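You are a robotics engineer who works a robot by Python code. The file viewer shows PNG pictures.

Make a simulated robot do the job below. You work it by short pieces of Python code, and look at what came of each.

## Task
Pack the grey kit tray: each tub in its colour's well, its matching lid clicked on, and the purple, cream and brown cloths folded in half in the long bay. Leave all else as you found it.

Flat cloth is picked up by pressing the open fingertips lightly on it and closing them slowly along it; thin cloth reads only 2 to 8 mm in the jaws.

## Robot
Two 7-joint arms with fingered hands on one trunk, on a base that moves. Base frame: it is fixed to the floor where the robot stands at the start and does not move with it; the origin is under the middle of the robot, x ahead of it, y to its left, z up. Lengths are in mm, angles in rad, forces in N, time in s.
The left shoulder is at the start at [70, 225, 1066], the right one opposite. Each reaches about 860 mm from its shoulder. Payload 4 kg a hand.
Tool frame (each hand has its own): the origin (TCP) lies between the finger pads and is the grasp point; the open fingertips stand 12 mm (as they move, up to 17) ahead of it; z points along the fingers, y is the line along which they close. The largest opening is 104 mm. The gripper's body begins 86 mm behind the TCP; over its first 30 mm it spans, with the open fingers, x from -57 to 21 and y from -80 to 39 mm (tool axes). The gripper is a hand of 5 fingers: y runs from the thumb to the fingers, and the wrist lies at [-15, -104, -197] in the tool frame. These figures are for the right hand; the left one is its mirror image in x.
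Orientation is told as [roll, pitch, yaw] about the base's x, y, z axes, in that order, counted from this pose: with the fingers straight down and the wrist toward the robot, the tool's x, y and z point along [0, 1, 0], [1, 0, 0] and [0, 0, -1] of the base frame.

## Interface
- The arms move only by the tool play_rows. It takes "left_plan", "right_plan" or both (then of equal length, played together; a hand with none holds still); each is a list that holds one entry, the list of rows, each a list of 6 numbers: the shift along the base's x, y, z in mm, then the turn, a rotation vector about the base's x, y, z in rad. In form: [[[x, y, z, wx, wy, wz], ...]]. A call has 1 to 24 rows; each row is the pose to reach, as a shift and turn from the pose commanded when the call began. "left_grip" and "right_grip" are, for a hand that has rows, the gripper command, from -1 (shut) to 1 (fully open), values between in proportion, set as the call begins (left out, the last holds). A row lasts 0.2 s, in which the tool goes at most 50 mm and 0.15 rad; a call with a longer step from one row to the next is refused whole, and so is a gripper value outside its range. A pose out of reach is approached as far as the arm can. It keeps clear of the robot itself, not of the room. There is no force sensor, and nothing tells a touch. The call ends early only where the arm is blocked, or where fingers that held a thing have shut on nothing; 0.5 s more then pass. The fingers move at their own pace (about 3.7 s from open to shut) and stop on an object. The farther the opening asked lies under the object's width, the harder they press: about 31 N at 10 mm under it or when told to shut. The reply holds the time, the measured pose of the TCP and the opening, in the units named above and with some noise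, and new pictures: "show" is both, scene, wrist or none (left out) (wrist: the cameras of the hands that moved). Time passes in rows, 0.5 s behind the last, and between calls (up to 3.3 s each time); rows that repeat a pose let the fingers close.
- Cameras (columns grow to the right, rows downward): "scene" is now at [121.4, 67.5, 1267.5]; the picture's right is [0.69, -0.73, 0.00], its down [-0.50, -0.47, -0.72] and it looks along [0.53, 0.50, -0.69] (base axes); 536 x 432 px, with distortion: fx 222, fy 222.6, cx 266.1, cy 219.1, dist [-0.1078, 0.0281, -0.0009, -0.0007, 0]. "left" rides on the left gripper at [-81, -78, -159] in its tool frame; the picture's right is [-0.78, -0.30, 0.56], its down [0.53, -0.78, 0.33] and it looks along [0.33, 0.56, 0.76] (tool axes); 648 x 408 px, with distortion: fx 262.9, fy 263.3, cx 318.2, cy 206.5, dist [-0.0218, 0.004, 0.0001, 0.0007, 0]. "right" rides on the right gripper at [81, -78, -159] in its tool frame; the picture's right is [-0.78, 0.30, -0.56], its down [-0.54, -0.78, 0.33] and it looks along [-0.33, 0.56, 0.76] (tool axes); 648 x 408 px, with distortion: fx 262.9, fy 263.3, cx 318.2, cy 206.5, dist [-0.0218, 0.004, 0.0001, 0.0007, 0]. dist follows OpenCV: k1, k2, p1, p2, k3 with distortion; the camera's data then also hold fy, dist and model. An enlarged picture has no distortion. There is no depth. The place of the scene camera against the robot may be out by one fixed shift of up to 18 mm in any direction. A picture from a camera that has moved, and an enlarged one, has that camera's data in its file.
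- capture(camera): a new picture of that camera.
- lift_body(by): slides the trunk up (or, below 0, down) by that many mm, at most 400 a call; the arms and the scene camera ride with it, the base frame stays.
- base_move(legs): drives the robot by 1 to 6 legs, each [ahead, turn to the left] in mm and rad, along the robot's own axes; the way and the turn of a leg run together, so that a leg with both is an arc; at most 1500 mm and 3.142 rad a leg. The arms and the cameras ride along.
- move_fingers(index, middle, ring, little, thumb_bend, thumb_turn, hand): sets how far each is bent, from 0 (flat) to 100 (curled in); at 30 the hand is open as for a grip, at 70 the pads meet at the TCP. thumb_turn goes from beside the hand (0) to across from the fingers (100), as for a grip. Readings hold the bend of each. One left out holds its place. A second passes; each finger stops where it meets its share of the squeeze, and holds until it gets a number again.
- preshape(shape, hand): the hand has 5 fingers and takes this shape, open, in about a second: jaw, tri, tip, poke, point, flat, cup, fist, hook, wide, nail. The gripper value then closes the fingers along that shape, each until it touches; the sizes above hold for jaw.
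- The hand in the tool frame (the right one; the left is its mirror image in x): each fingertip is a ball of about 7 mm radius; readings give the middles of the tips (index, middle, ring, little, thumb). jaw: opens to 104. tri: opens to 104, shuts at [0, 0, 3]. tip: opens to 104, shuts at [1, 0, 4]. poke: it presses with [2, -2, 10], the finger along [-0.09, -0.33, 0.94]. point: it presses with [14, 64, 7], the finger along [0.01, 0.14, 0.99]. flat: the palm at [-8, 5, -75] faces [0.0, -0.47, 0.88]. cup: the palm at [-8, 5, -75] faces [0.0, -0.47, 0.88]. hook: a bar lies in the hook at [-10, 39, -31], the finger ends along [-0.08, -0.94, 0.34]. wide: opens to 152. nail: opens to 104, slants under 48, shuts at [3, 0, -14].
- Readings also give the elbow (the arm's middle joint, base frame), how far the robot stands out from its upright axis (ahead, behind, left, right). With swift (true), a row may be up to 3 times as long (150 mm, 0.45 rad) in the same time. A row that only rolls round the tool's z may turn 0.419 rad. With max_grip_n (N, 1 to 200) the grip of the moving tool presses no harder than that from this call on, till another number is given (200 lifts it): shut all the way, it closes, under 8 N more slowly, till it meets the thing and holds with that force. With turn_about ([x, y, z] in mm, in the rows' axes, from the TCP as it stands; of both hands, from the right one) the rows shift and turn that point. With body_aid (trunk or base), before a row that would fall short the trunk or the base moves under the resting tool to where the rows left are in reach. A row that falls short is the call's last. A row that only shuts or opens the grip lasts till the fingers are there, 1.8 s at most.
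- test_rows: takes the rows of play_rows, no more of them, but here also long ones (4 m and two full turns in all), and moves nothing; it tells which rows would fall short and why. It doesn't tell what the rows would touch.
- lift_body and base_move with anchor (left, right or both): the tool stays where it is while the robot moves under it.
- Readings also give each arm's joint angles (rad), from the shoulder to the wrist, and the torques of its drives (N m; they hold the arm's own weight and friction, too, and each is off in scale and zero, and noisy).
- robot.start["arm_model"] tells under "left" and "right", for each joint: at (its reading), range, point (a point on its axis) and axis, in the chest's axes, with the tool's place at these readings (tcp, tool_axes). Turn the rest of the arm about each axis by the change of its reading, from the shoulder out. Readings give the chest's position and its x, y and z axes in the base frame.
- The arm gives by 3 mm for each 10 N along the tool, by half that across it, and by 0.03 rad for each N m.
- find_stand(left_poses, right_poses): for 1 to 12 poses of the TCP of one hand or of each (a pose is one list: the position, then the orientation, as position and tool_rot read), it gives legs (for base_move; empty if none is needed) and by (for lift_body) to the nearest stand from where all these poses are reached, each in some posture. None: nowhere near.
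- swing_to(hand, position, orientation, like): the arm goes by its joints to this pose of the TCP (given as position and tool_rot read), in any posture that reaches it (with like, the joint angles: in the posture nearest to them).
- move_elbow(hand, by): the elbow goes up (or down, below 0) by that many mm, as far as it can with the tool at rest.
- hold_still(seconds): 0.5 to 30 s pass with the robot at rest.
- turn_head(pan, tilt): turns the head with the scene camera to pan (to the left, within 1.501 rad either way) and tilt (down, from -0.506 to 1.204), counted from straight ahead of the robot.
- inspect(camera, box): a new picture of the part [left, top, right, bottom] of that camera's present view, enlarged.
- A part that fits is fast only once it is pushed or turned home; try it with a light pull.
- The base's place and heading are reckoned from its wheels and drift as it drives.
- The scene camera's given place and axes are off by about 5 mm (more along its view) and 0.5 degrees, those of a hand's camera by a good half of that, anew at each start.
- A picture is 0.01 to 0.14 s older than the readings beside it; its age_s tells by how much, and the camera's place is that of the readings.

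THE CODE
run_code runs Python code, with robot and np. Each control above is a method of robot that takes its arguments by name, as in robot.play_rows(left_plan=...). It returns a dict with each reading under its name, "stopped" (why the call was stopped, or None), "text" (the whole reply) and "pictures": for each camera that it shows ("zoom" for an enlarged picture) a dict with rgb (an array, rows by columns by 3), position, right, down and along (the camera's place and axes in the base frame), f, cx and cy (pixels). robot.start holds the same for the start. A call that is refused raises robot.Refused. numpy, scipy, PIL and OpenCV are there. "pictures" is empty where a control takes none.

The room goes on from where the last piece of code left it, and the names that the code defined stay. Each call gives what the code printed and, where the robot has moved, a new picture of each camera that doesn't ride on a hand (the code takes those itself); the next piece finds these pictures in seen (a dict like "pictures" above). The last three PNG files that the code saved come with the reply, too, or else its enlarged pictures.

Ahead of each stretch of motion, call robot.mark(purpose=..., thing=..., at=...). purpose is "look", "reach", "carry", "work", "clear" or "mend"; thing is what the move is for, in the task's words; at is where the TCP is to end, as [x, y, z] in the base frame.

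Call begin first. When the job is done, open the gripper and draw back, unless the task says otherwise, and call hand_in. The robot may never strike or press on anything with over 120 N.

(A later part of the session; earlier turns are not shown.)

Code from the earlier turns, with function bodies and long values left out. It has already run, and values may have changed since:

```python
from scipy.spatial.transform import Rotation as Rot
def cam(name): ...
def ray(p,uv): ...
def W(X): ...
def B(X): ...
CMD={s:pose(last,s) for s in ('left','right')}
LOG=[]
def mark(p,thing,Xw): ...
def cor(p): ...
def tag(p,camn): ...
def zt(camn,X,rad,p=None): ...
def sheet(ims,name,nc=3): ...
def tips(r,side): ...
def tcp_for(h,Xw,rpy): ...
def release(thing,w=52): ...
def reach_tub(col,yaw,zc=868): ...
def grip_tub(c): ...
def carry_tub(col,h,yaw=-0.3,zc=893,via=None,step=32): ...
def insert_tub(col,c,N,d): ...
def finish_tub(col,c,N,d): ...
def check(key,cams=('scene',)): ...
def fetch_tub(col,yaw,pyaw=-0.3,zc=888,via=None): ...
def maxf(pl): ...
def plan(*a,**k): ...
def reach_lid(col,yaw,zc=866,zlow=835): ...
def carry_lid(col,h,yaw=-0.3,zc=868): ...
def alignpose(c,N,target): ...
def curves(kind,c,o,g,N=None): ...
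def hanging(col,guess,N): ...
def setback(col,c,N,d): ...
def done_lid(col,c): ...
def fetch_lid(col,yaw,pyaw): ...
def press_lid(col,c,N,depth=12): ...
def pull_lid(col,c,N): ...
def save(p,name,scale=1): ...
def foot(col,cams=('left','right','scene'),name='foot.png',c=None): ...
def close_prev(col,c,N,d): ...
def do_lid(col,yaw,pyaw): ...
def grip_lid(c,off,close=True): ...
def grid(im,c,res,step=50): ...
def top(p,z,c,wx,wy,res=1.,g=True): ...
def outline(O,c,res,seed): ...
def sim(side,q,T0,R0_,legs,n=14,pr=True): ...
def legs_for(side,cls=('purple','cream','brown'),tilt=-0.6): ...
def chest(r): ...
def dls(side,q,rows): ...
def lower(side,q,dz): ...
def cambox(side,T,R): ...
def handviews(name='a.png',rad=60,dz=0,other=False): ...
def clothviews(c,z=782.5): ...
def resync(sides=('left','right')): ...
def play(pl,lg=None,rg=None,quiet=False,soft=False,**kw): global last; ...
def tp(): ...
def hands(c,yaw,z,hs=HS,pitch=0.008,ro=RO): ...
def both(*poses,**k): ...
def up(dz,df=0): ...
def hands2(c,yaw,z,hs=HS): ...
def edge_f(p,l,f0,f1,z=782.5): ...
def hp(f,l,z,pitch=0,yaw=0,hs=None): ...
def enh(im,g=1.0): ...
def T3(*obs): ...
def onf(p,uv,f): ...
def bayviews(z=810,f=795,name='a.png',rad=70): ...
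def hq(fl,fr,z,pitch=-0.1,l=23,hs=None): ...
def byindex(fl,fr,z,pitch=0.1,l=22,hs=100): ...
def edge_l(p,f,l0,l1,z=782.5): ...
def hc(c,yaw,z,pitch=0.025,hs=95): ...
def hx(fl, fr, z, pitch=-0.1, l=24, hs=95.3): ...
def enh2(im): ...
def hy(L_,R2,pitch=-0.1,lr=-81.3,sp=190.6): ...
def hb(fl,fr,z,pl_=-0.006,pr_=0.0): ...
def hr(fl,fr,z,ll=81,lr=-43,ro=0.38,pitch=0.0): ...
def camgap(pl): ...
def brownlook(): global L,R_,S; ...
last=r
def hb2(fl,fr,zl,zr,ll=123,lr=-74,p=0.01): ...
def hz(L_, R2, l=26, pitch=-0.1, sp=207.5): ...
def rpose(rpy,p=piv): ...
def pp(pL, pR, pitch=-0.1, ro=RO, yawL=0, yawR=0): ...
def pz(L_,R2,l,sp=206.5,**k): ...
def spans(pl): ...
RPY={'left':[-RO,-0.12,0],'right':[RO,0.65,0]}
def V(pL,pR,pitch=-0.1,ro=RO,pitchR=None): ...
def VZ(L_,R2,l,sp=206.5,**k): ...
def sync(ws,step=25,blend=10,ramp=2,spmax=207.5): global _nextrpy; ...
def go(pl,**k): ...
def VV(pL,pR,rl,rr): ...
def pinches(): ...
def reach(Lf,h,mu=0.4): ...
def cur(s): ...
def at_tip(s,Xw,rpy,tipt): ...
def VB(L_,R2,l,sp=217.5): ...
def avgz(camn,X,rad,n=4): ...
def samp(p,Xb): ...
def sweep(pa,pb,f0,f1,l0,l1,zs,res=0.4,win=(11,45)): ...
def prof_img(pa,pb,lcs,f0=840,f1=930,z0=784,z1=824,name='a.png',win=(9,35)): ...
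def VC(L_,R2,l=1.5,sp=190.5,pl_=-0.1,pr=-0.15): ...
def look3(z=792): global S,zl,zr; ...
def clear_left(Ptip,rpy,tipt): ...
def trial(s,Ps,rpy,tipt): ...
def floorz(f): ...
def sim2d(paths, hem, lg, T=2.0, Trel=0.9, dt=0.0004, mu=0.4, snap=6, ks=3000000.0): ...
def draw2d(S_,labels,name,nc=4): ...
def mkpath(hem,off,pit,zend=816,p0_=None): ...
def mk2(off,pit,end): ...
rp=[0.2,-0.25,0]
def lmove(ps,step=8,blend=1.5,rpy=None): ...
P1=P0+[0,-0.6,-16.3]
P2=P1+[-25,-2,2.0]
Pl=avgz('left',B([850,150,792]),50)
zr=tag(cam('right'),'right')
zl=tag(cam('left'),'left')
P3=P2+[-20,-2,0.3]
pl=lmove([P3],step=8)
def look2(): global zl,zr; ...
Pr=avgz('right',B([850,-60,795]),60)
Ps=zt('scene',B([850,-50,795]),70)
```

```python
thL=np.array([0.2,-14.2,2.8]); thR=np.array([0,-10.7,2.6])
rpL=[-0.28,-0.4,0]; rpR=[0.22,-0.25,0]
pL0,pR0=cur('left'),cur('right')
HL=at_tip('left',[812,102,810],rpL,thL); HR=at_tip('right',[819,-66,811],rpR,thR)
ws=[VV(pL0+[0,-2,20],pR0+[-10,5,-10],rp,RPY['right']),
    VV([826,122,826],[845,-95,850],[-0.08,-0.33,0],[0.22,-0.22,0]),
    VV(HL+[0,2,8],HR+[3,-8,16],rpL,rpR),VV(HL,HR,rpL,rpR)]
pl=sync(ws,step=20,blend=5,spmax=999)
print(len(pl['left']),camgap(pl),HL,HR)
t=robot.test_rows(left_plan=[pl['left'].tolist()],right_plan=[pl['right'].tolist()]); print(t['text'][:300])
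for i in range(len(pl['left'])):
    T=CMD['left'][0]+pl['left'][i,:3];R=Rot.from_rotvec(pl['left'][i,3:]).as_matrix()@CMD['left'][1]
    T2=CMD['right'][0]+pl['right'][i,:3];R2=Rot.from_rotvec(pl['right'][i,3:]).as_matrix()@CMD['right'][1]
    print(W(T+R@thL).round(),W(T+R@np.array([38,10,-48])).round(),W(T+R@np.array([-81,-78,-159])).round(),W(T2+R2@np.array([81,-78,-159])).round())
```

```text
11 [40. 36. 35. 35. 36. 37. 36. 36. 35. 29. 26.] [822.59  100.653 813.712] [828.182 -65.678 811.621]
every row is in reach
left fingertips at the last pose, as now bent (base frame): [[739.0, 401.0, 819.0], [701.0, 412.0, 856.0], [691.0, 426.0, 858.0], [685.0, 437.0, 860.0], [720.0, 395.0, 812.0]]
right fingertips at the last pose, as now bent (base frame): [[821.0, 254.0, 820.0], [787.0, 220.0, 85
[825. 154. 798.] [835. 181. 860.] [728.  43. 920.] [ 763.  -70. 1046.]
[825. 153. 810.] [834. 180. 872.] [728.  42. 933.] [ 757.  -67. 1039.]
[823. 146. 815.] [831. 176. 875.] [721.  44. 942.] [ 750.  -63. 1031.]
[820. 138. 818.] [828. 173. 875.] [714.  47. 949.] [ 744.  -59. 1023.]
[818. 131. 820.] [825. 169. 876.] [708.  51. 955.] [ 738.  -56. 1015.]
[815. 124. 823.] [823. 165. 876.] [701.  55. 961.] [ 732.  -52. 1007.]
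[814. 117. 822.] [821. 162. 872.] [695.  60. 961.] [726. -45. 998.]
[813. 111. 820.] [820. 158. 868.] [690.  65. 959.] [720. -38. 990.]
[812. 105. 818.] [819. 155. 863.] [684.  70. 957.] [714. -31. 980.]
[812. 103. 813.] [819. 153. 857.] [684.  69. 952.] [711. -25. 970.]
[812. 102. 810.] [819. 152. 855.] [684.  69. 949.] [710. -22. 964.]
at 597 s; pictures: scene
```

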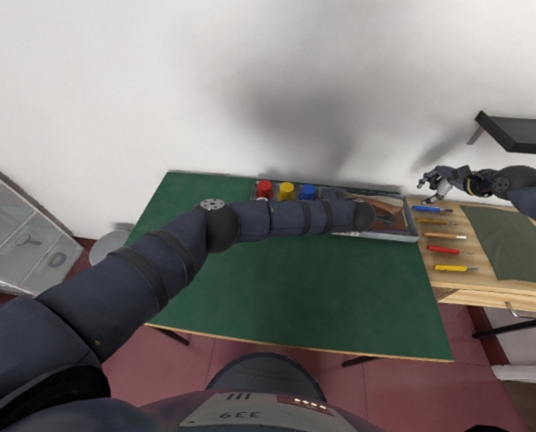

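```python
mark('reach','brown cloth',HR)
r=go(pl,lg=13,rg=6); tp(); print(last['left_fingertips'][4],last['right_fingertips'][4])
look2()
```

```text
left at [823.5 103.1 819.3] err [-0.5  0.5  1.2] [0.001 0.002 0.001] w 12.2 elbow [578. 469. 998.] t 599.5
right at [828.2 -66.7 816.7] err [-0.5 -0.1  0.6] [ 0.005 -0.001 -0.   ] w 5.0 elbow [ 411. -241. 1077.] t 599.5
  left index/thumb [[836.7, 102.6, 820.6], [811.1, 100.3, 811.3]] [64. 65.]
  right index/thumb [[838.9, -65.1, 816.2], [817.9, -66.1, 810.7]] [67. 68.]
[-1.9, -14.5, 3.2] [-0.2, -11.5, 3.3]
at 599 s; pictures: scene, b.png
```

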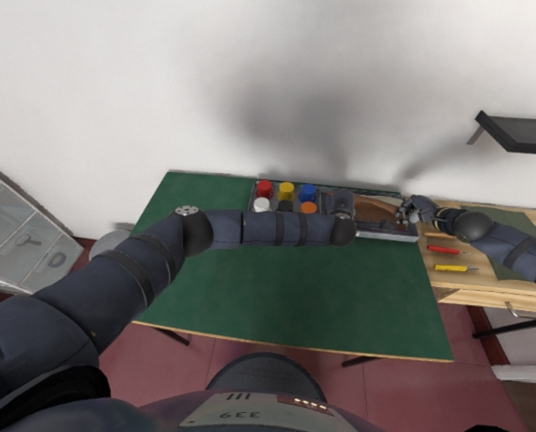

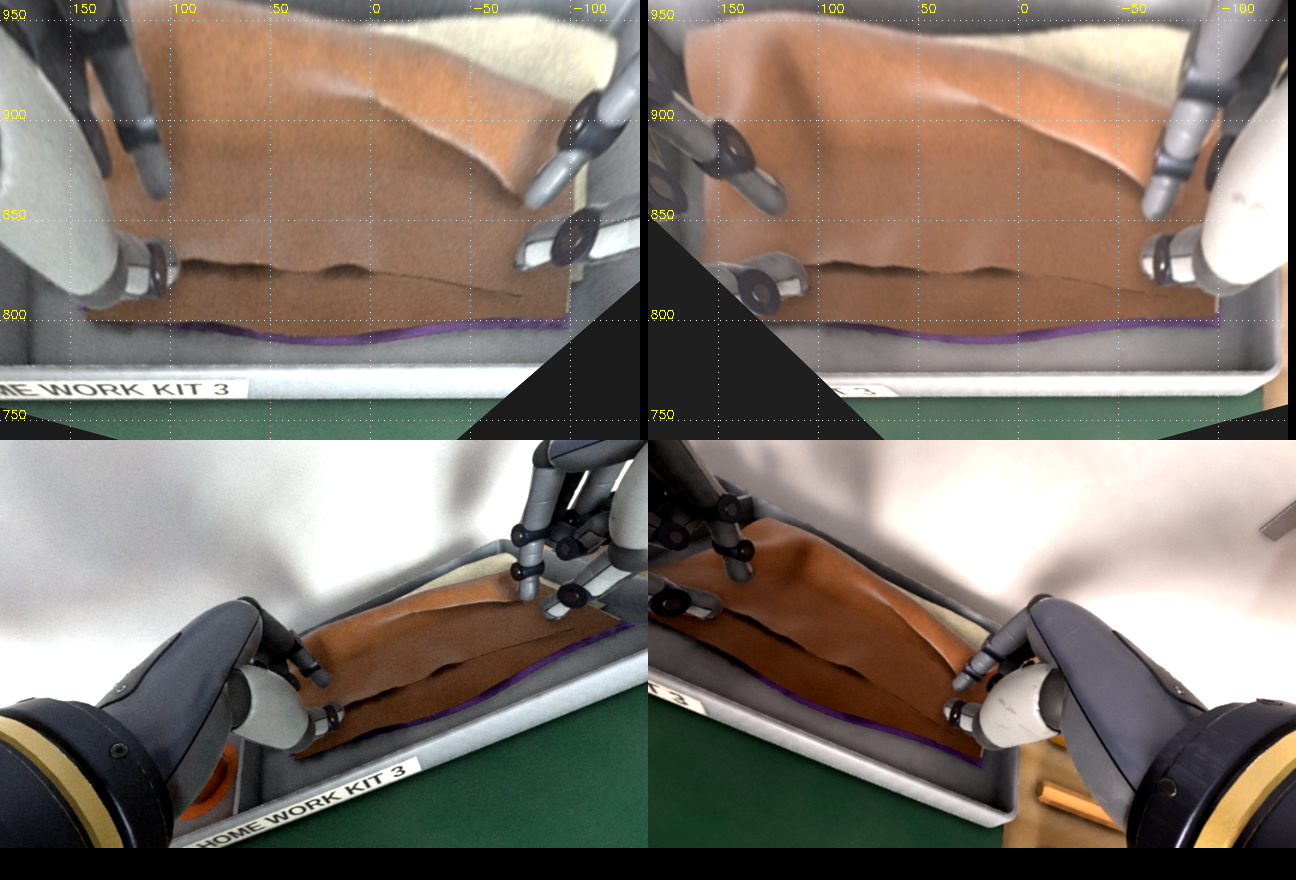

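```python
PL=cur('left')+[0,0,-14.5]; PR=cur('right')+[0.5,0,-11.5]
pl=sync([VV(PL,PR,rpL,rpR)],step=6,blend=1.5,spmax=999); print(len(pl['left']))
mark('reach','brown cloth',PR)
r=go(pl); tp()
```

```text
5
left at [823.8 103.4 804.8] err [-0.2  0.9  1.2] [0.001 0.002 0.001] w 11.9 elbow [574. 467. 991.] t 600.9
right at [828.7 -66.8 804.7] err [-0.5 -0.2  0.1] [ 0.005 -0.001 -0.   ] w 5.0 elbow [ 413. -239. 1071.] t 600.9
  left index/thumb [[837.1, 103.0, 806.1], [811.9, 102.9, 796.8]] [64. 65.]
  right index/thumb [[839.4, -65.2, 804.2], [818.4, -66.2, 798.7]] [67. 68.]
at 601 s; pictures: scene
```

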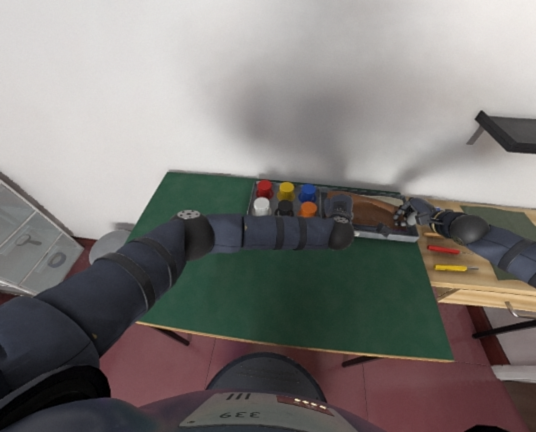

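```python
for s in ('left','right'):
    print(s,[np.round(r_[s+'_joint torques'],2).tolist() for r_ in LOG[-2:]])
print([np.round(r_['left_joint torques'],2).tolist() for r_ in LOG[-6:-2]])
P=[avgz('right',B([812,103,793]),25),avgz('left',B([818,-66,793]),25),avgz('left',B([812,103,793]),25),avgz('right',B([818,-66,793]),25)]
sheet([enh(p['rgb']) for p in P],'a.png',2)
```

```text
left [[19.56, -3.15, 7.96, 2.48, -0.72, 0.02, -0.04], [18.73, -3.27, 7.09, 2.2, -0.53, -0.04, -0.1]]
right [[14.22, 5.79, 8.73, 3.03, -0.15, -0.6, -0.2], [13.28, 5.66, 9.33, 3.48, -0.3, -0.61, -0.12]]
[[21.65, -2.84, 5.63, 0.87, -0.71, 0.04, 0.05], [17.91, -2.35, 4.03, 0.74, -0.21, 0.04, -0.07], [17.45, -3.82, 5.43, 1.77, -0.19, 0.01, -0.01], [17.36, -3.72, 5.53, 1.94, -0.04, 0.0, -0.12]]
at 601 s; pictures: a.png
```

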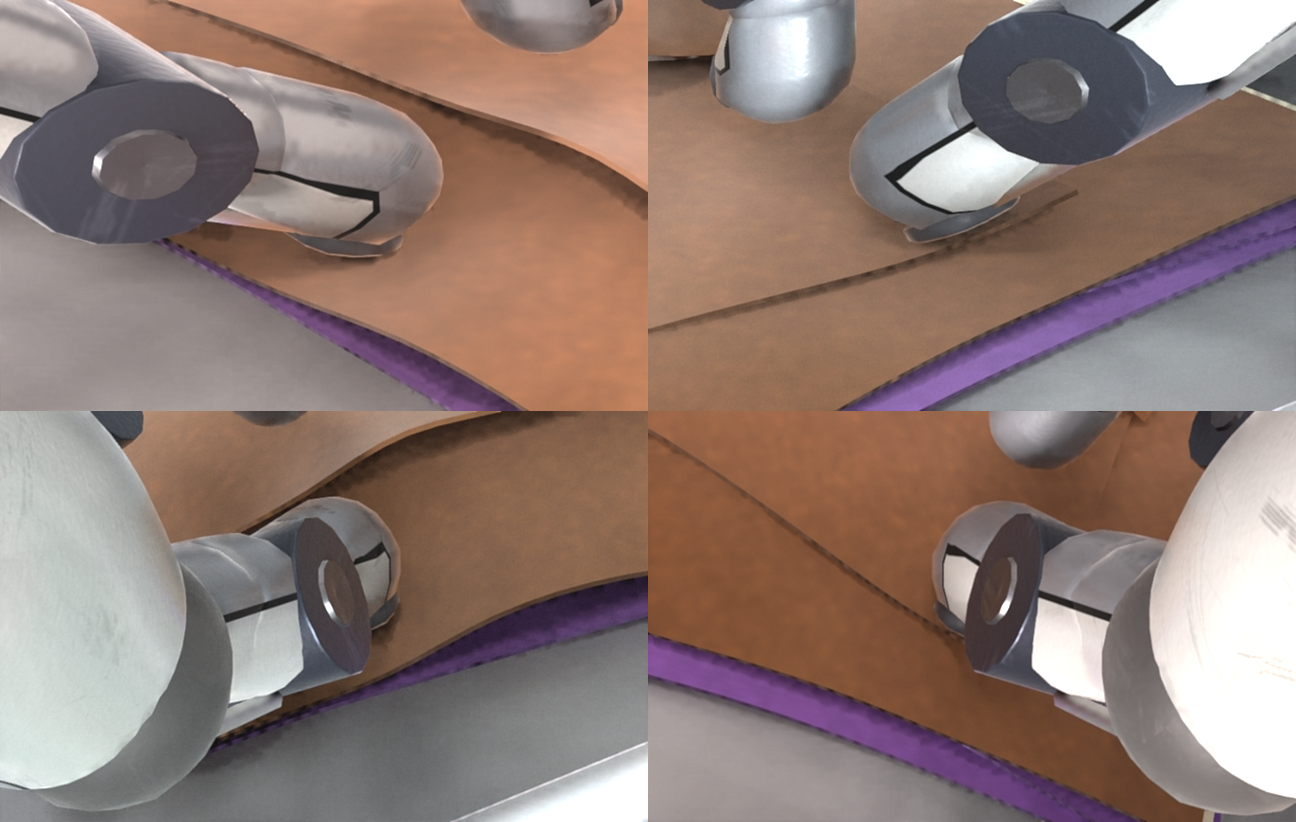

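```python
PL=cur('left')+[0,0,-3.5]; PR=cur('right')+[-4,0,14]
rpR=[0.22,-0.33,0]
pl=sync([VV(PL,PR,rpL,rpR)],step=9,blend=1.5,spmax=999); print(len(pl['left']),camgap(pl))
mark('reach','brown cloth',[820,-66,799])
r=go(pl); tp()
r=robot.preshape(shape='poke',hand='right'); last=r; LOG.append(r)
print(r['stopped'],r['right_fingertips'],r['right_bend']); print(W(tips(last,'right')).round(1)); print(np.round(r['left_joint torques'],2))
P=[avgz('left',B([815,-66,815]),60),tag(cam('right'),'right')]
sheet([enh(p['rgb']) for p in P],'a.png',2)
```

```text
5 [26. 26. 26. 26. 26.]
left at [822.9 103.  803.9] err [-1.1  0.4  3.8] [0.001 0.002 0.003] w 10.9 elbow [573. 466. 990.] t 602.4
right at [824.  -66.6 819.5] err [-0.9 -0.1  0.9] [ 0.007 -0.003  0.001] w 5.0 elbow [ 396. -244. 1068.] t 602.4
  left index/thumb [[836.1, 102.5, 805.2], [812.7, 102.4, 796.3]] [64. 66.]
  right index/thumb [[834.7, -65.1, 819.9], [814.2, -66.1, 812.7]] [67. 68.]
None [[2.0, 5.6, 5.0], [-8.6, -3.1, -42.2], [-24.8, -6.4, -49.8], [-39.1, -9.2, -55.9], [9.8, 1.0, -39.5]] [67.0, 90.0, 92.0, 92.0, 100.0, 96.0]
[[ 830.7  -63.5  817.2]
 [ 808.2  -84.4  855.5]
 [ 803.8 -101.9  858. ]
 [ 800.2 -117.2  859.7]
 [ 811.6  -65.9  858.3]]
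[15.16 -2.75  4.74  1.63  0.01  0.1  -0.18]
at 604 s; pictures: scene, a.png
```

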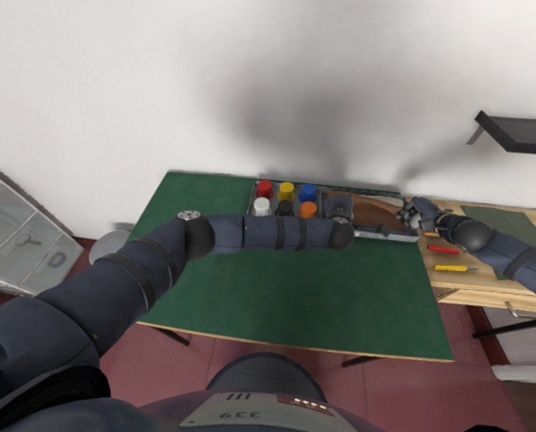

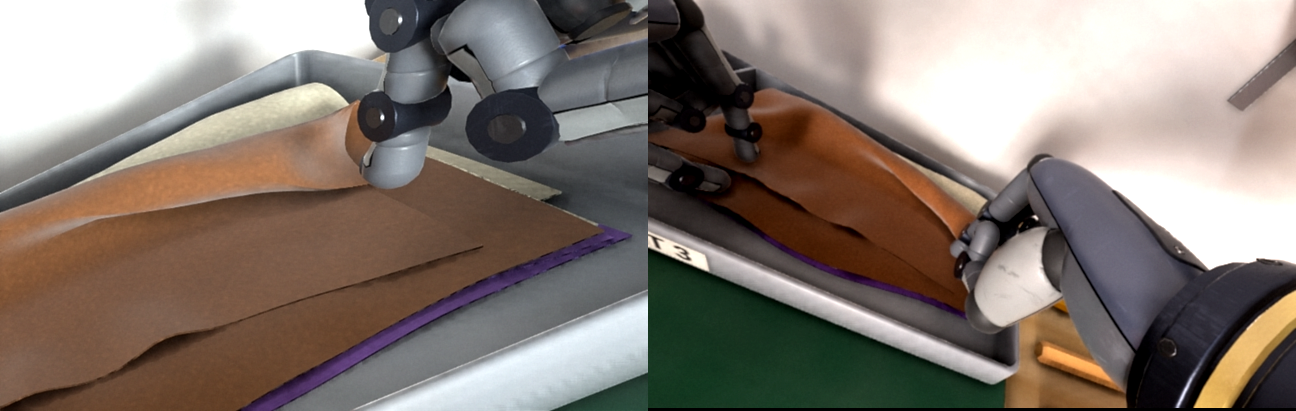

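```python
Pl=zt('left',B([790,-70,835]),70);Ps=zt('scene',B([795,-75,835]),45)
save(enh(Pl['rgb']),'l.png');save(enh(Ps['rgb']),'s.png')
def onl(p,uv,l):
    o,v=ray(cor(p),uv); o=W(o); v=W(v); return (o+v*(l-o[1])/v[1]).round(1)
print([onl(P[0],(507,125),l) for l in (-55,-62,-69)],onl(P[0],(388,158),-63.5))
```

```text
[array([792.6, -55. , 845.2]), array([798.8, -62. , 840. ]), array([805. , -69. , 834.8])] [831.2 -63.5 819.8]
at 604 s; pictures: l.png, s.png
```

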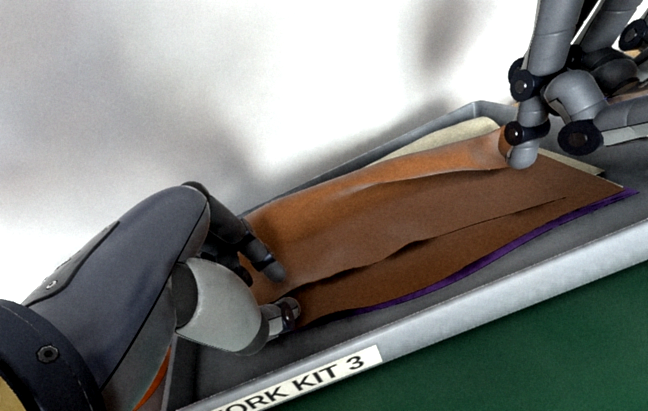

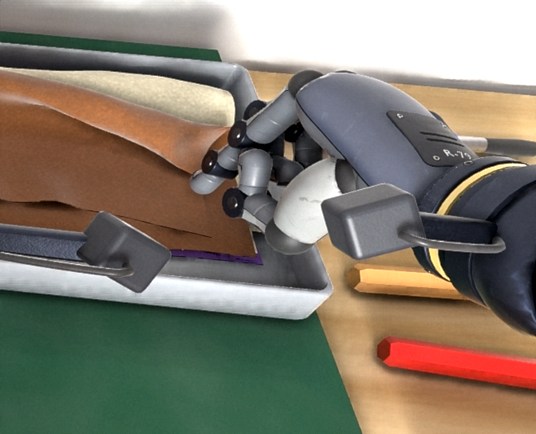

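```python
ix=np.array([2.0,5.6,5.0]); rpR=[0.22,-0.22,0]
PR=at_tip('right',[819.7,-66,795.6],rpR,ix)
def rmove(ws_,step=8,blend=1.5):
    pL=cur('left'); pl=sync([VV(pL,p,RPY['left'],r_) for p,r_ in ws_],step=step,blend=blend,spmax=999); return pl
pl=rmove([(PR+[0,0,8],rpR),(PR,rpR)],step=9); print(len(pl['left']),camgap(pl))
mark('reach','brown cloth',PR)
r=go({'right':pl['right']}); print(W(tips(last,'right'))[0].round(1),last['right_fingertips'][0],np.round(last['right_joint torques'],2),np.round(LOG[-2]['right_joint torques'],2))
Pl=avgz('left',B([818,-70,793]),35); save(enh(Pl['rgb']),'l.png')
```

```text
6 [26. 26. 27. 28. 28. 28.]
right at [812.6 -68.5 799. ] err [-0.6  0.6  0.3] [ 0.009 -0.009  0.001] w 0.0 elbow [ 404. -243. 1074.] t 605.7
[813.9 -67.  796.5] [0.8, 0.6, 3.0] [12.69  6.51  9.8   3.64 -0.28 -0.49 -0.15] [12.85  6.98  9.44  3.24 -0.33 -0.45 -0.2 ]
at 606 s; pictures: scene, l.png
```

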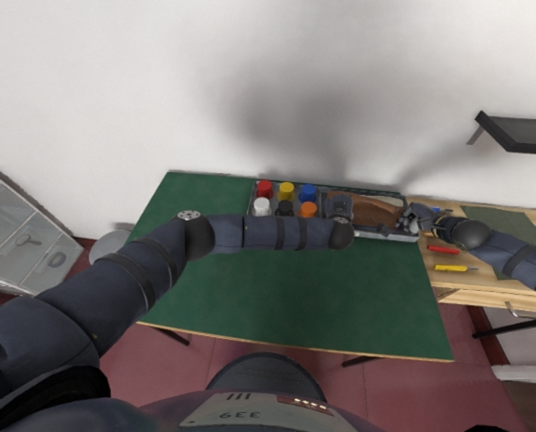

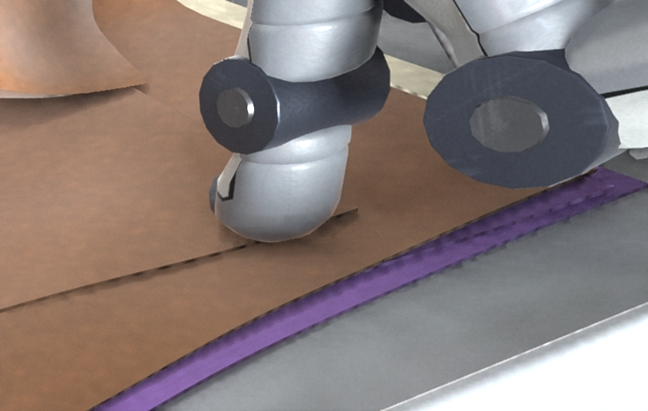

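```python
ix=np.array([0.8,0.6,3.0]); p=cur('right')
pl=rmove([(p+[5.5,0.5,0.8],rpR),(p+[6,0.5,-2.0],rpR)],step=4,blend=0.5); print(len(pl['right']))
r=go({'right':pl['right']}); print(W(tips(last,'right'))[0].round(1),last['right_fingertips'][0],np.round(last['right_joint torques'],2))
Pl=avgz('left',B([818,-70,793]),35); save(enh(Pl['rgb']),'l.png')
```

```text
5
right at [819.  -68.4 797.6] err [-0.3  0.1  0.9] [ 0.009 -0.009  0.001] w 0.0 elbow [ 409. -240. 1072.] t 607.9
[818.6 -65.9 795.1] [1.9, -1.0, 2.8] [13.26  6.33  8.36  2.79 -0.15 -0.38 -0.13]
at 608 s; pictures: scene, l.png
```

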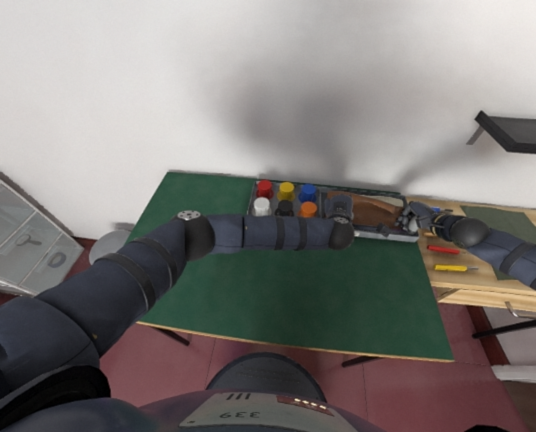

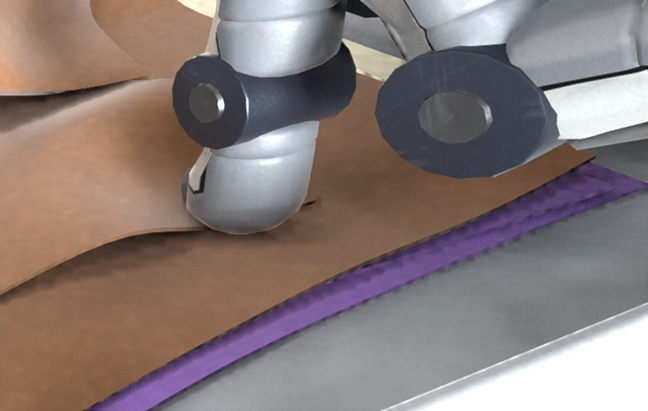

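```python
p=cur('right'); P5=p+[-8,-11,0.8]
pl=rmove([(p+[-3,-1,0.8],rpR),(P5,rpR)],step=5,blend=0.7); print(len(pl['right']))
mark('work','brown cloth',P5)
r=go({'right':pl['right']}); print(W(tips(last,'right'))[0].round(1))
Pl=avgz('left',B([818,-70,793]),50); save(enh(Pl['rgb']),'l.png'); look2()
```

```text
5
right at [811.2 -79.2 797.8] err [-0.1  0.3  0.3] [ 0.009 -0.009 -0.   ] w 0.0 elbow [ 401. -245. 1077.] t 609.4
[812.1 -76.1 795.5]
at 610 s; pictures: scene, l.png, b.png
```

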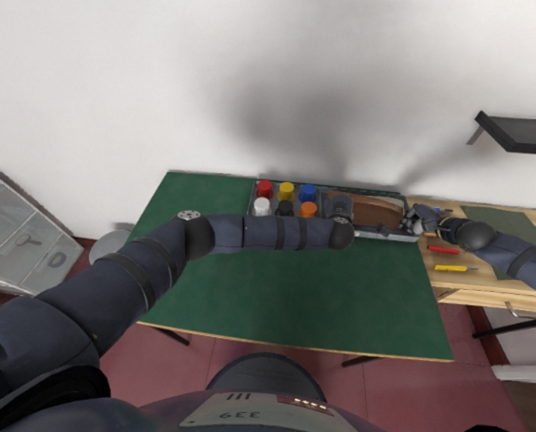

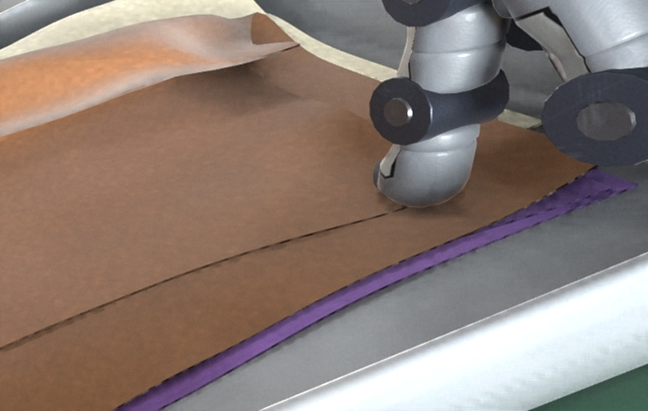

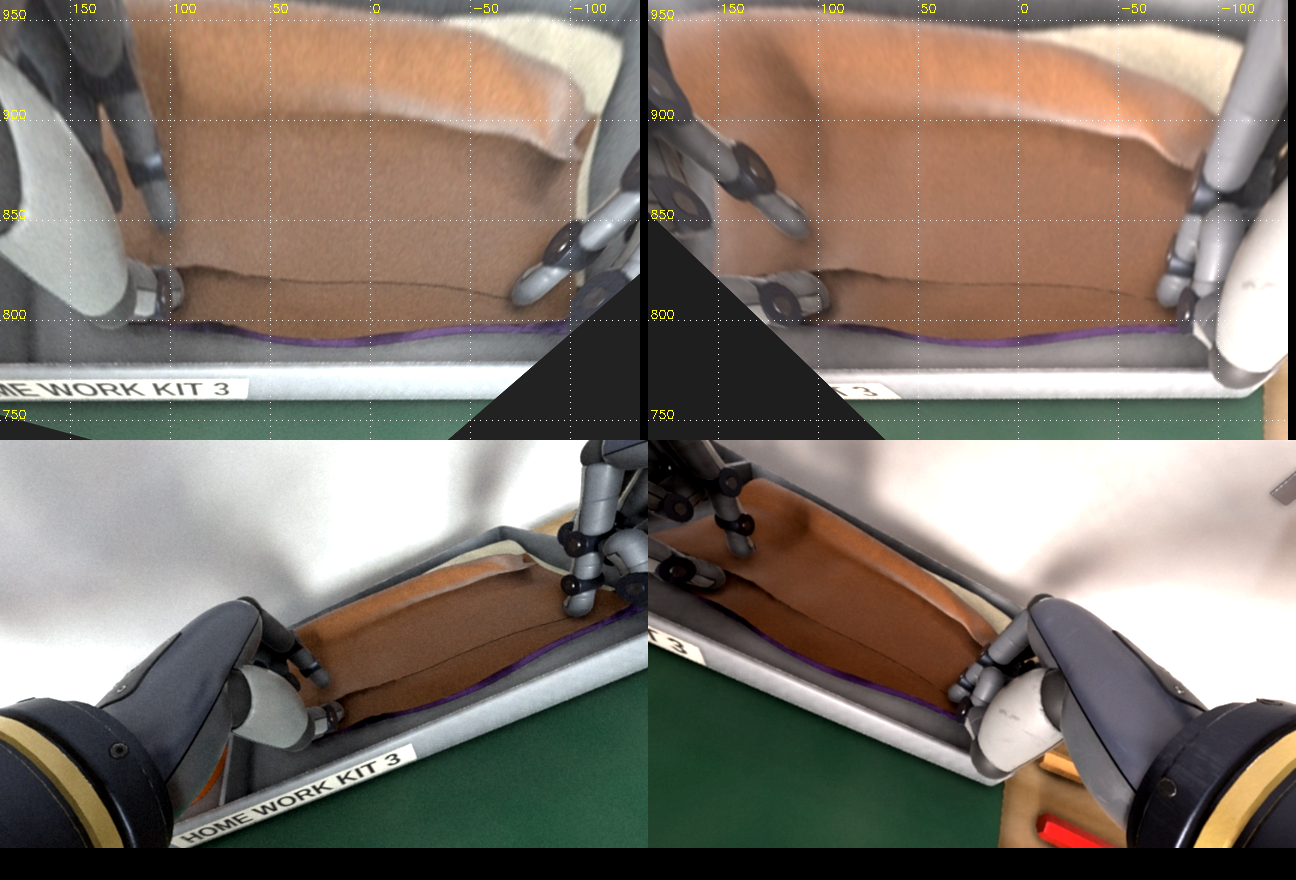

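```python
p=cur('right'); P6=p+[-5,-13,0]
pl=rmove([(P6,rpR)],step=5,blend=0.7); print(len(pl['right']))
mark('work','brown cloth',P6)
r=go({'right':pl['right']}); print(W(tips(last,'right'))[0].round(1))
Pl=avgz('left',B([830,-80,793]),55); save(enh(Pl['rgb']),'l.png'); look2()
```

```text
5
right at [805.6 -92.2 797.8] err [-0.6  0.4  0.3] [ 0.009 -0.009  0.001] w 0.0 elbow [ 394. -248. 1083.] t 611.1
[807.8 -89.5 795.2]
at 611 s; pictures: scene, l.png, b.png
```

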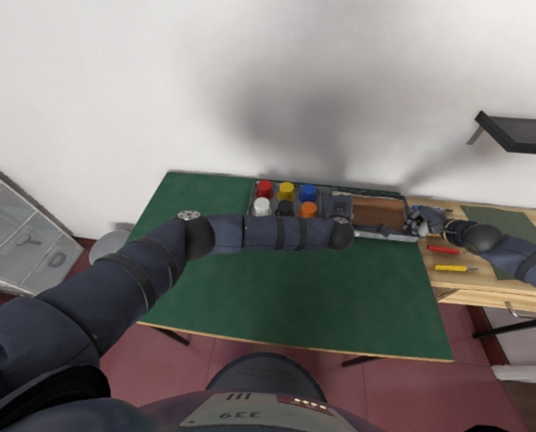

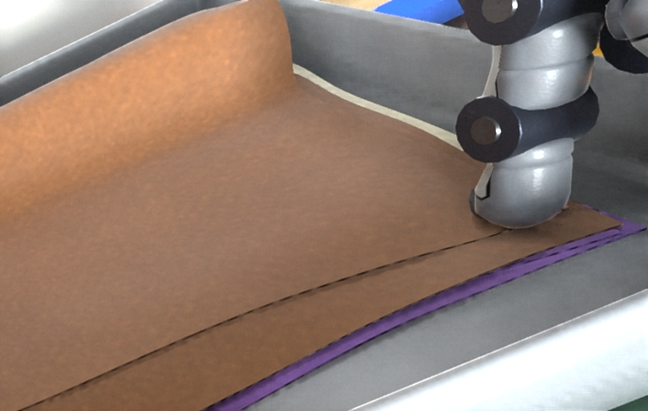

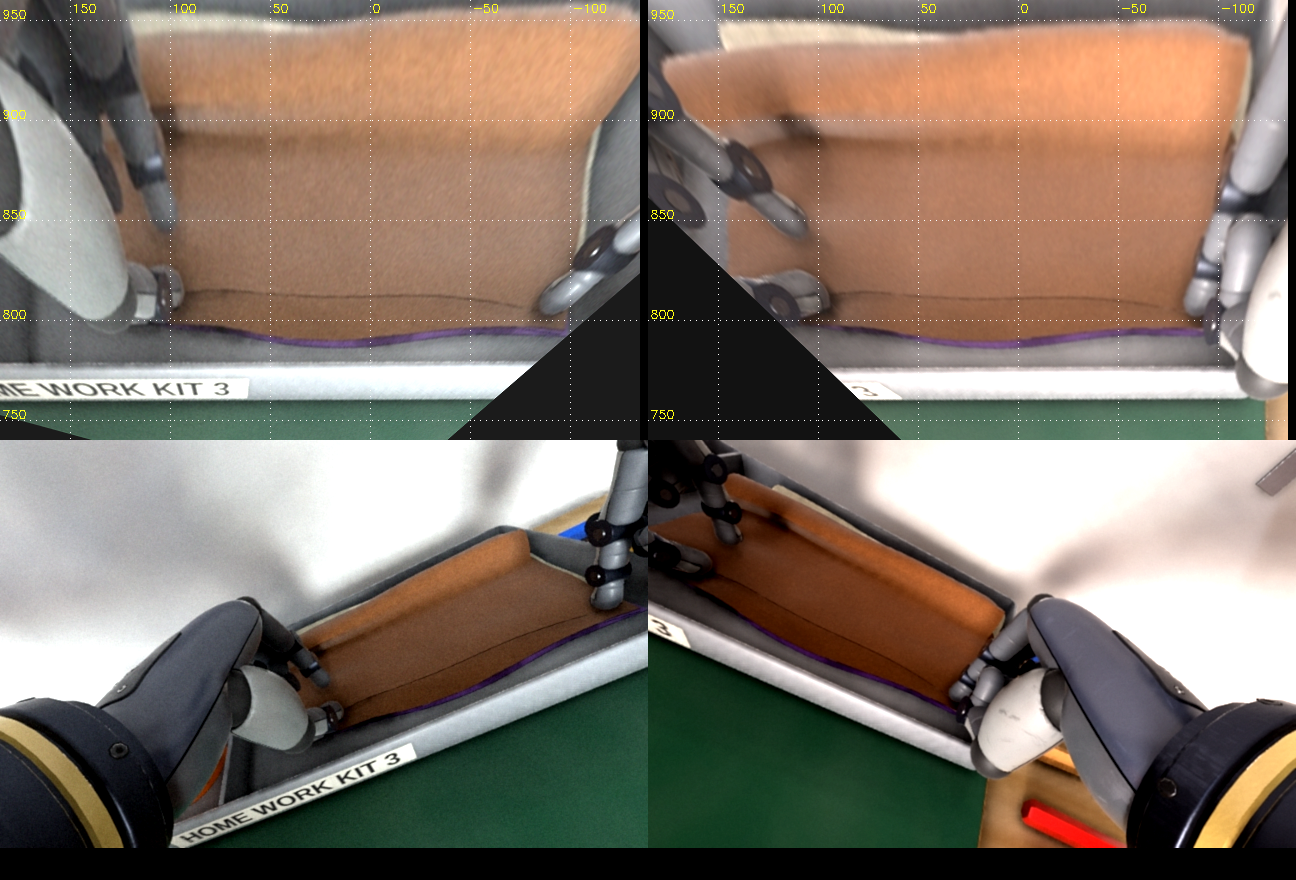

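```python
pL,pR=cur('left'),cur('right')
ws=[VV(pL+[0,0,25],pR+[0,0,25],rpL,rpR),VV([850,125,905],[845,-110,905],[-0.22,-0.1,0],[0.22,-0.1,0])]
pl=sync(ws,step=25,blend=6,spmax=999); print(len(pl['left']),camgap(pl))
mark('clear','brown cloth',[850,125,905])
r=go(pl)
look3(793)
```

```text
7 [52. 52. 59. 67. 74. 80. 82.]
left at [852.4 127.2 909.7] err [-0.3  0.5  0.9] [-0.005  0.001 -0.003] w 10.9 elbow [ 612.  473. 1092.] t 613.8
right at [ 845.3 -111.2  909.3] err [-0.9 -0.3 -0.1] [ 0.003 -0.005 -0.002] w 0.0 elbow [ 422. -244. 1119.] t 613.8
at 614 s; pictures: scene, b.png, a.png
```

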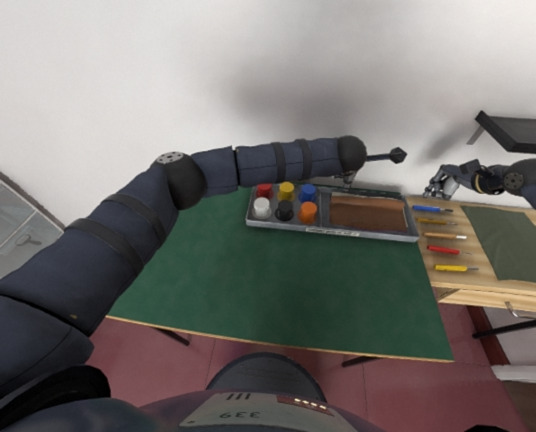

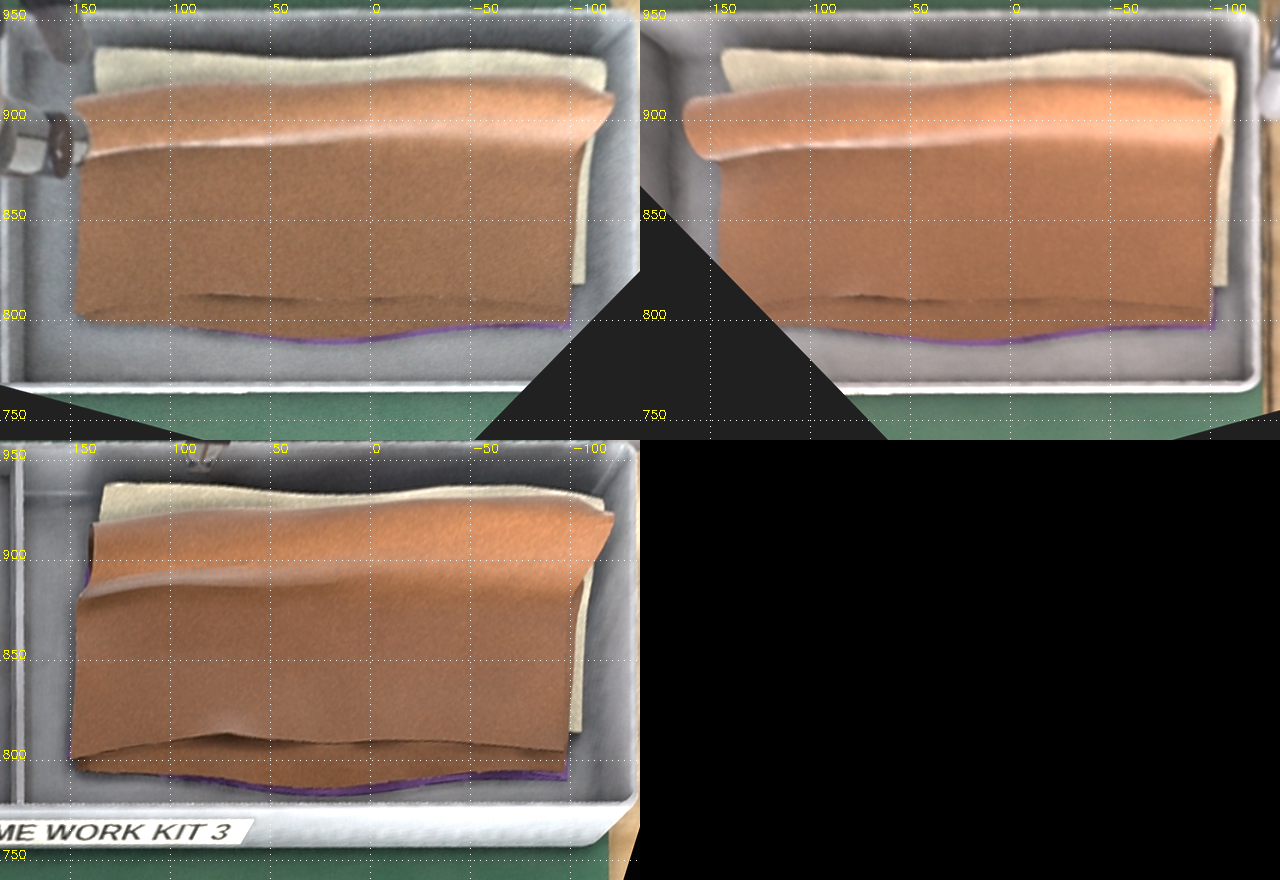

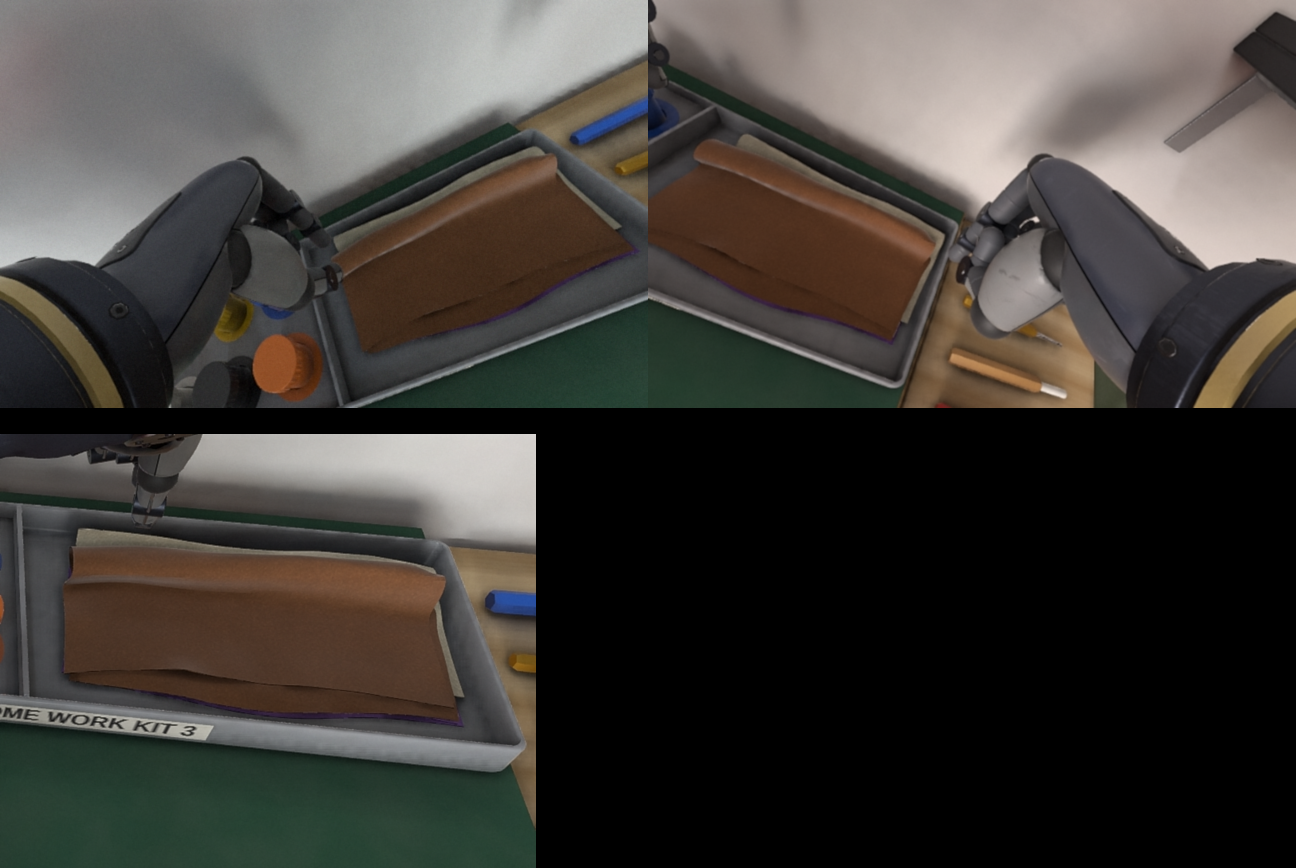

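```python
X=B([895,20,805]);pa=cor(avgz('left',X,110,6));pb=cor(avgz('right',X,110,6))
prof_img(pa,pb,[100,40,-20,-75],850,945,784,830,name='prof.png')
P=[avgz('right',B([895,130,805]),40),zt('scene',B([895,130,805]),40),avgz('left',B([895,-90,805]),40),avgz('right',B([895,-90,805]),40)]
sheet([enh(p['rgb']) for p in P],'a.png',2)
```

```text
at 614 s; pictures: prof.png, a.png
```

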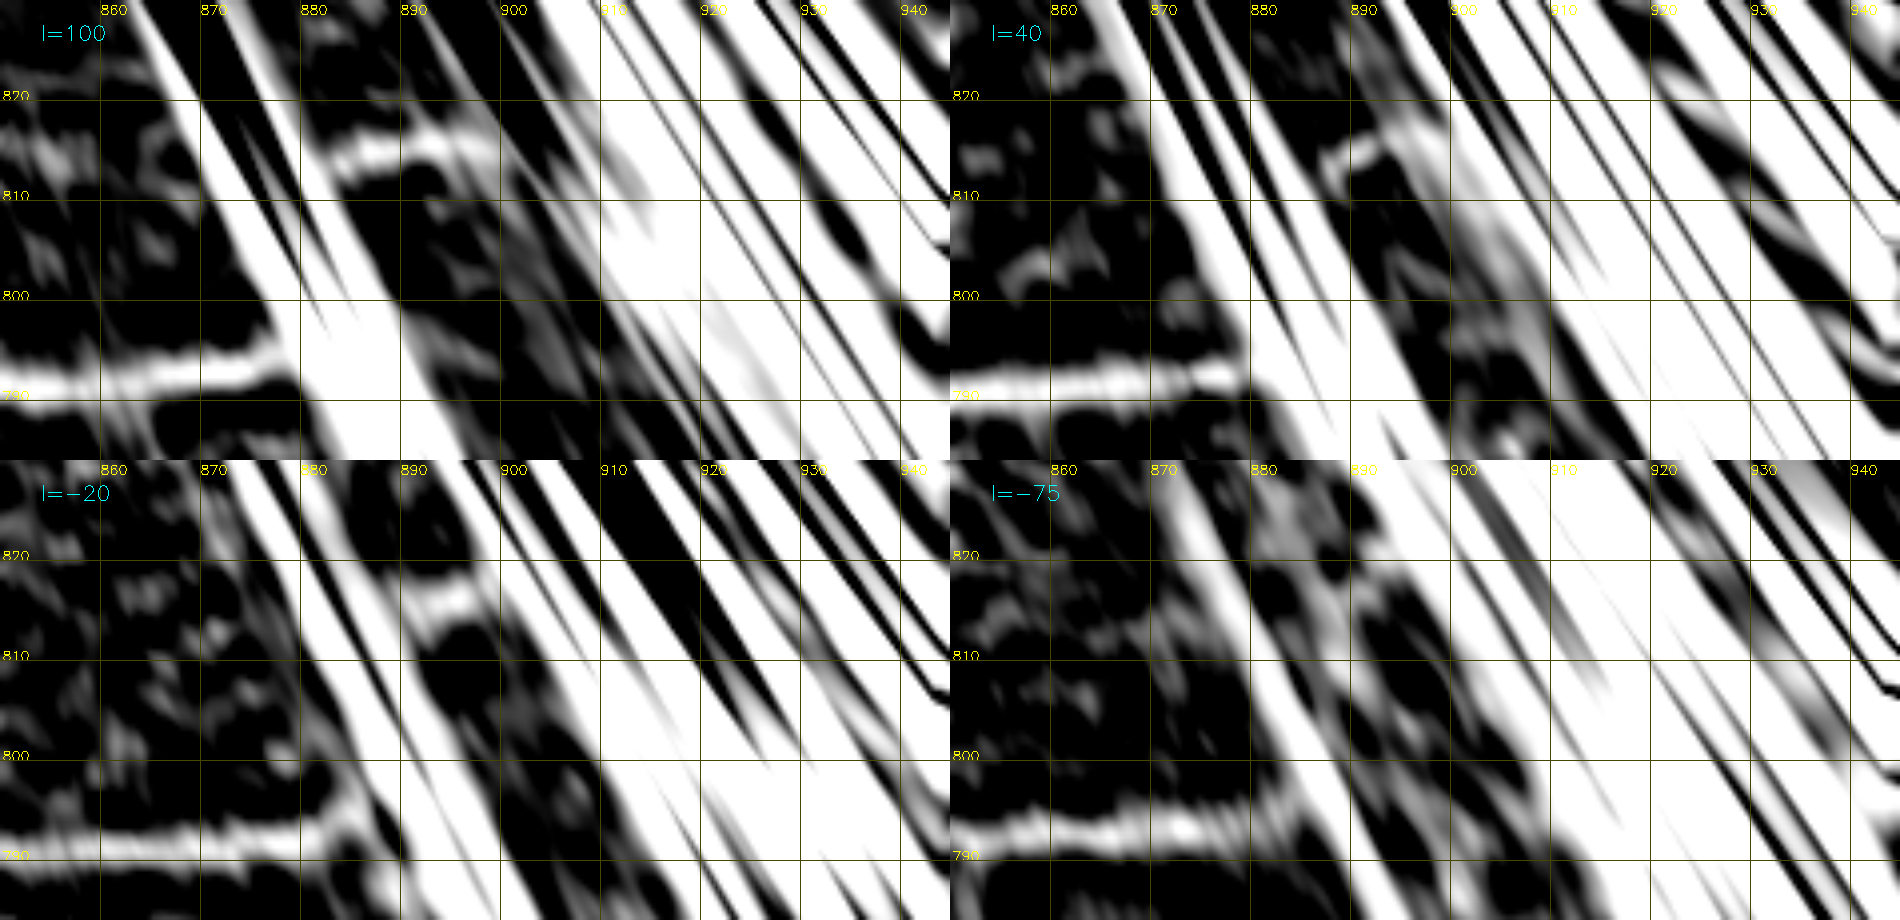

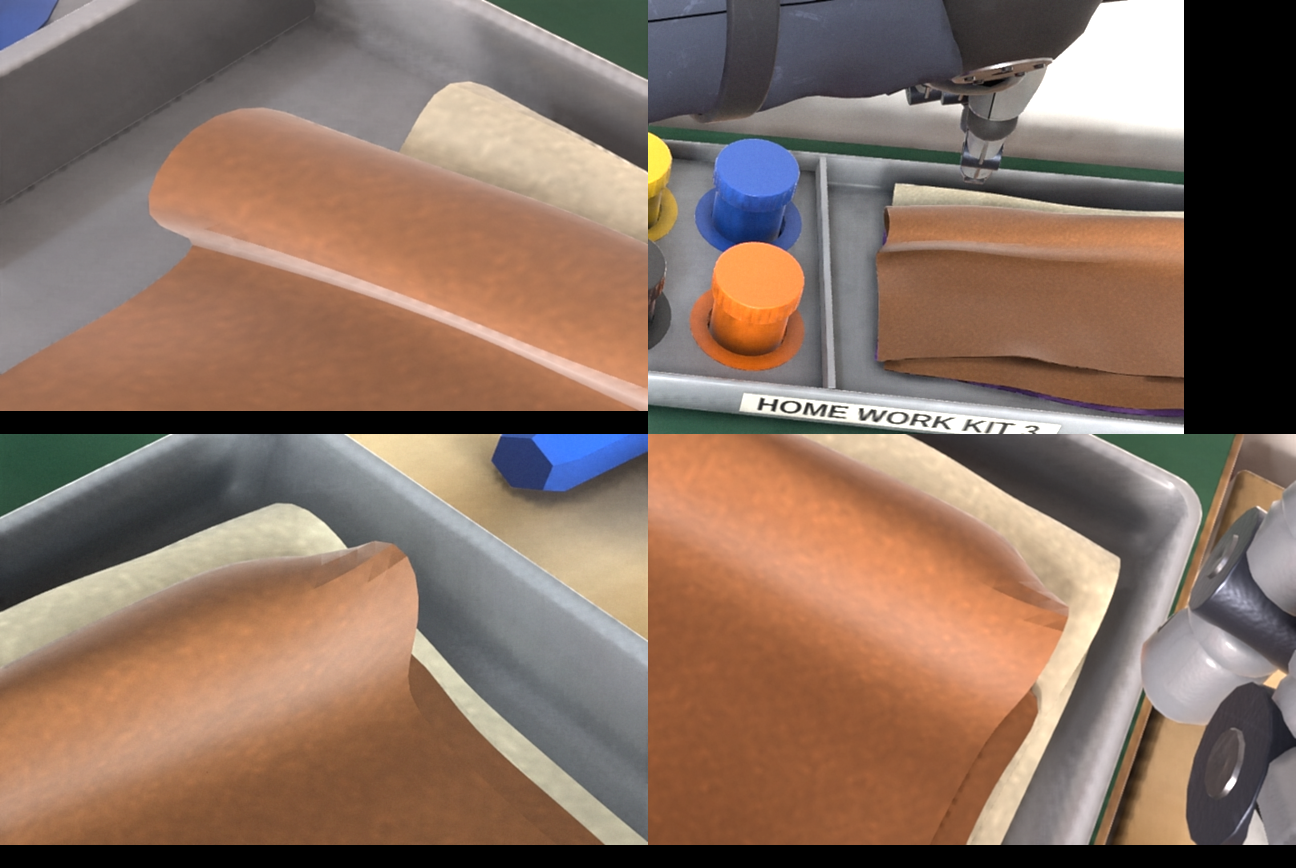

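```python
ixL=np.mean([r_['left_fingertips'][0] for r_ in LOG[-3:]],0); ixR=np.mean([r_['right_fingertips'][0] for r_ in LOG[-3:]],0); print(ixL,ixR)
rl=[-0.3,0.1,0]; rr=[0.22,-0.15,0]
def IV(a,b): return VV(at_tip('left',[a[0],100,a[1]],rl,ixL),at_tip('right',[b[0],-63,b[1]],rr,ixR),rl,rr)
plA=sync([IV((860,845),(866,847)),IV((868,822),(874,824)),IV((876,818),(882,821))],step=22,blend=5,spmax=999)
ws=[IV((860,845),(866,847)),IV((868,822),(874,824)),IV((876,818),(882,821)),IV((887,818.5),(892,820.5)),IV((896,815),(900,816)),IV((900,809.5),(904,810))]
pl=sync(ws,step=13,blend=2,spmax=999)
print(len(pl['left']),camgap(pl),maxf(pl))
t=robot.test_rows(left_plan=[pl['left'].tolist()],right_plan=[pl['right'].tolist()]); print(t['text'][:200])
```

```text
[ 0.6 12.7  3.9] [2.733 1.2   3.233]
13 [79. 73. 64. 55. 47. 38. 29. 27. 27. 27. 27. 27. 27.] 955.2598016610787
every row is in reach
left fingertips at the last pose, as now bent (base frame): [[800.0, 424.0, 810.0], [780.0, 441.0, 858.0], [771.0, 457.0, 861.0], [766.0, 468.0, 863.0], [774.0, 414.0, 814.0]]
ri
at 614 s; pictures: scene
```

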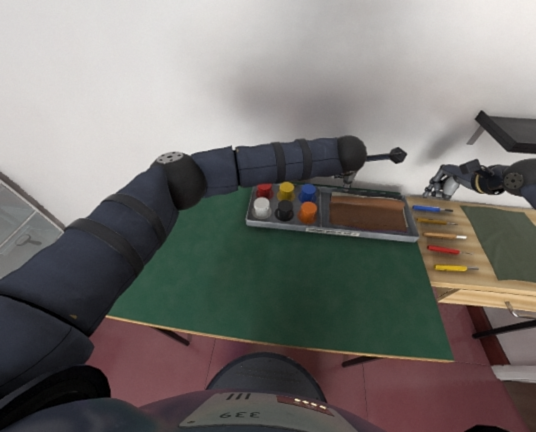

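```python
mark('work','brown cloth',[900,100,812])
r=go(pl); print(W(tips(last,'left'))[0].round(1),W(tips(last,'right'))[0].round(1))
look3(795)
```

```text
left at [887.8 101.6 815.2] err [0.1 1.  0.5] [-0.002 -0.001  0.003] w 10.9 elbow [ 581.  387. 1058.] t 616.9
right at [901.9 -66.2 812.2] err [-0.5  0.1 -0.2] [0.005 0.    0.001] w 0.0 elbow [ 482. -200. 1072.] t 616.9
[900.1 101.  810.1] [904.  -61.8 810.3]
at 617 s; pictures: scene, b.png, a.png
```

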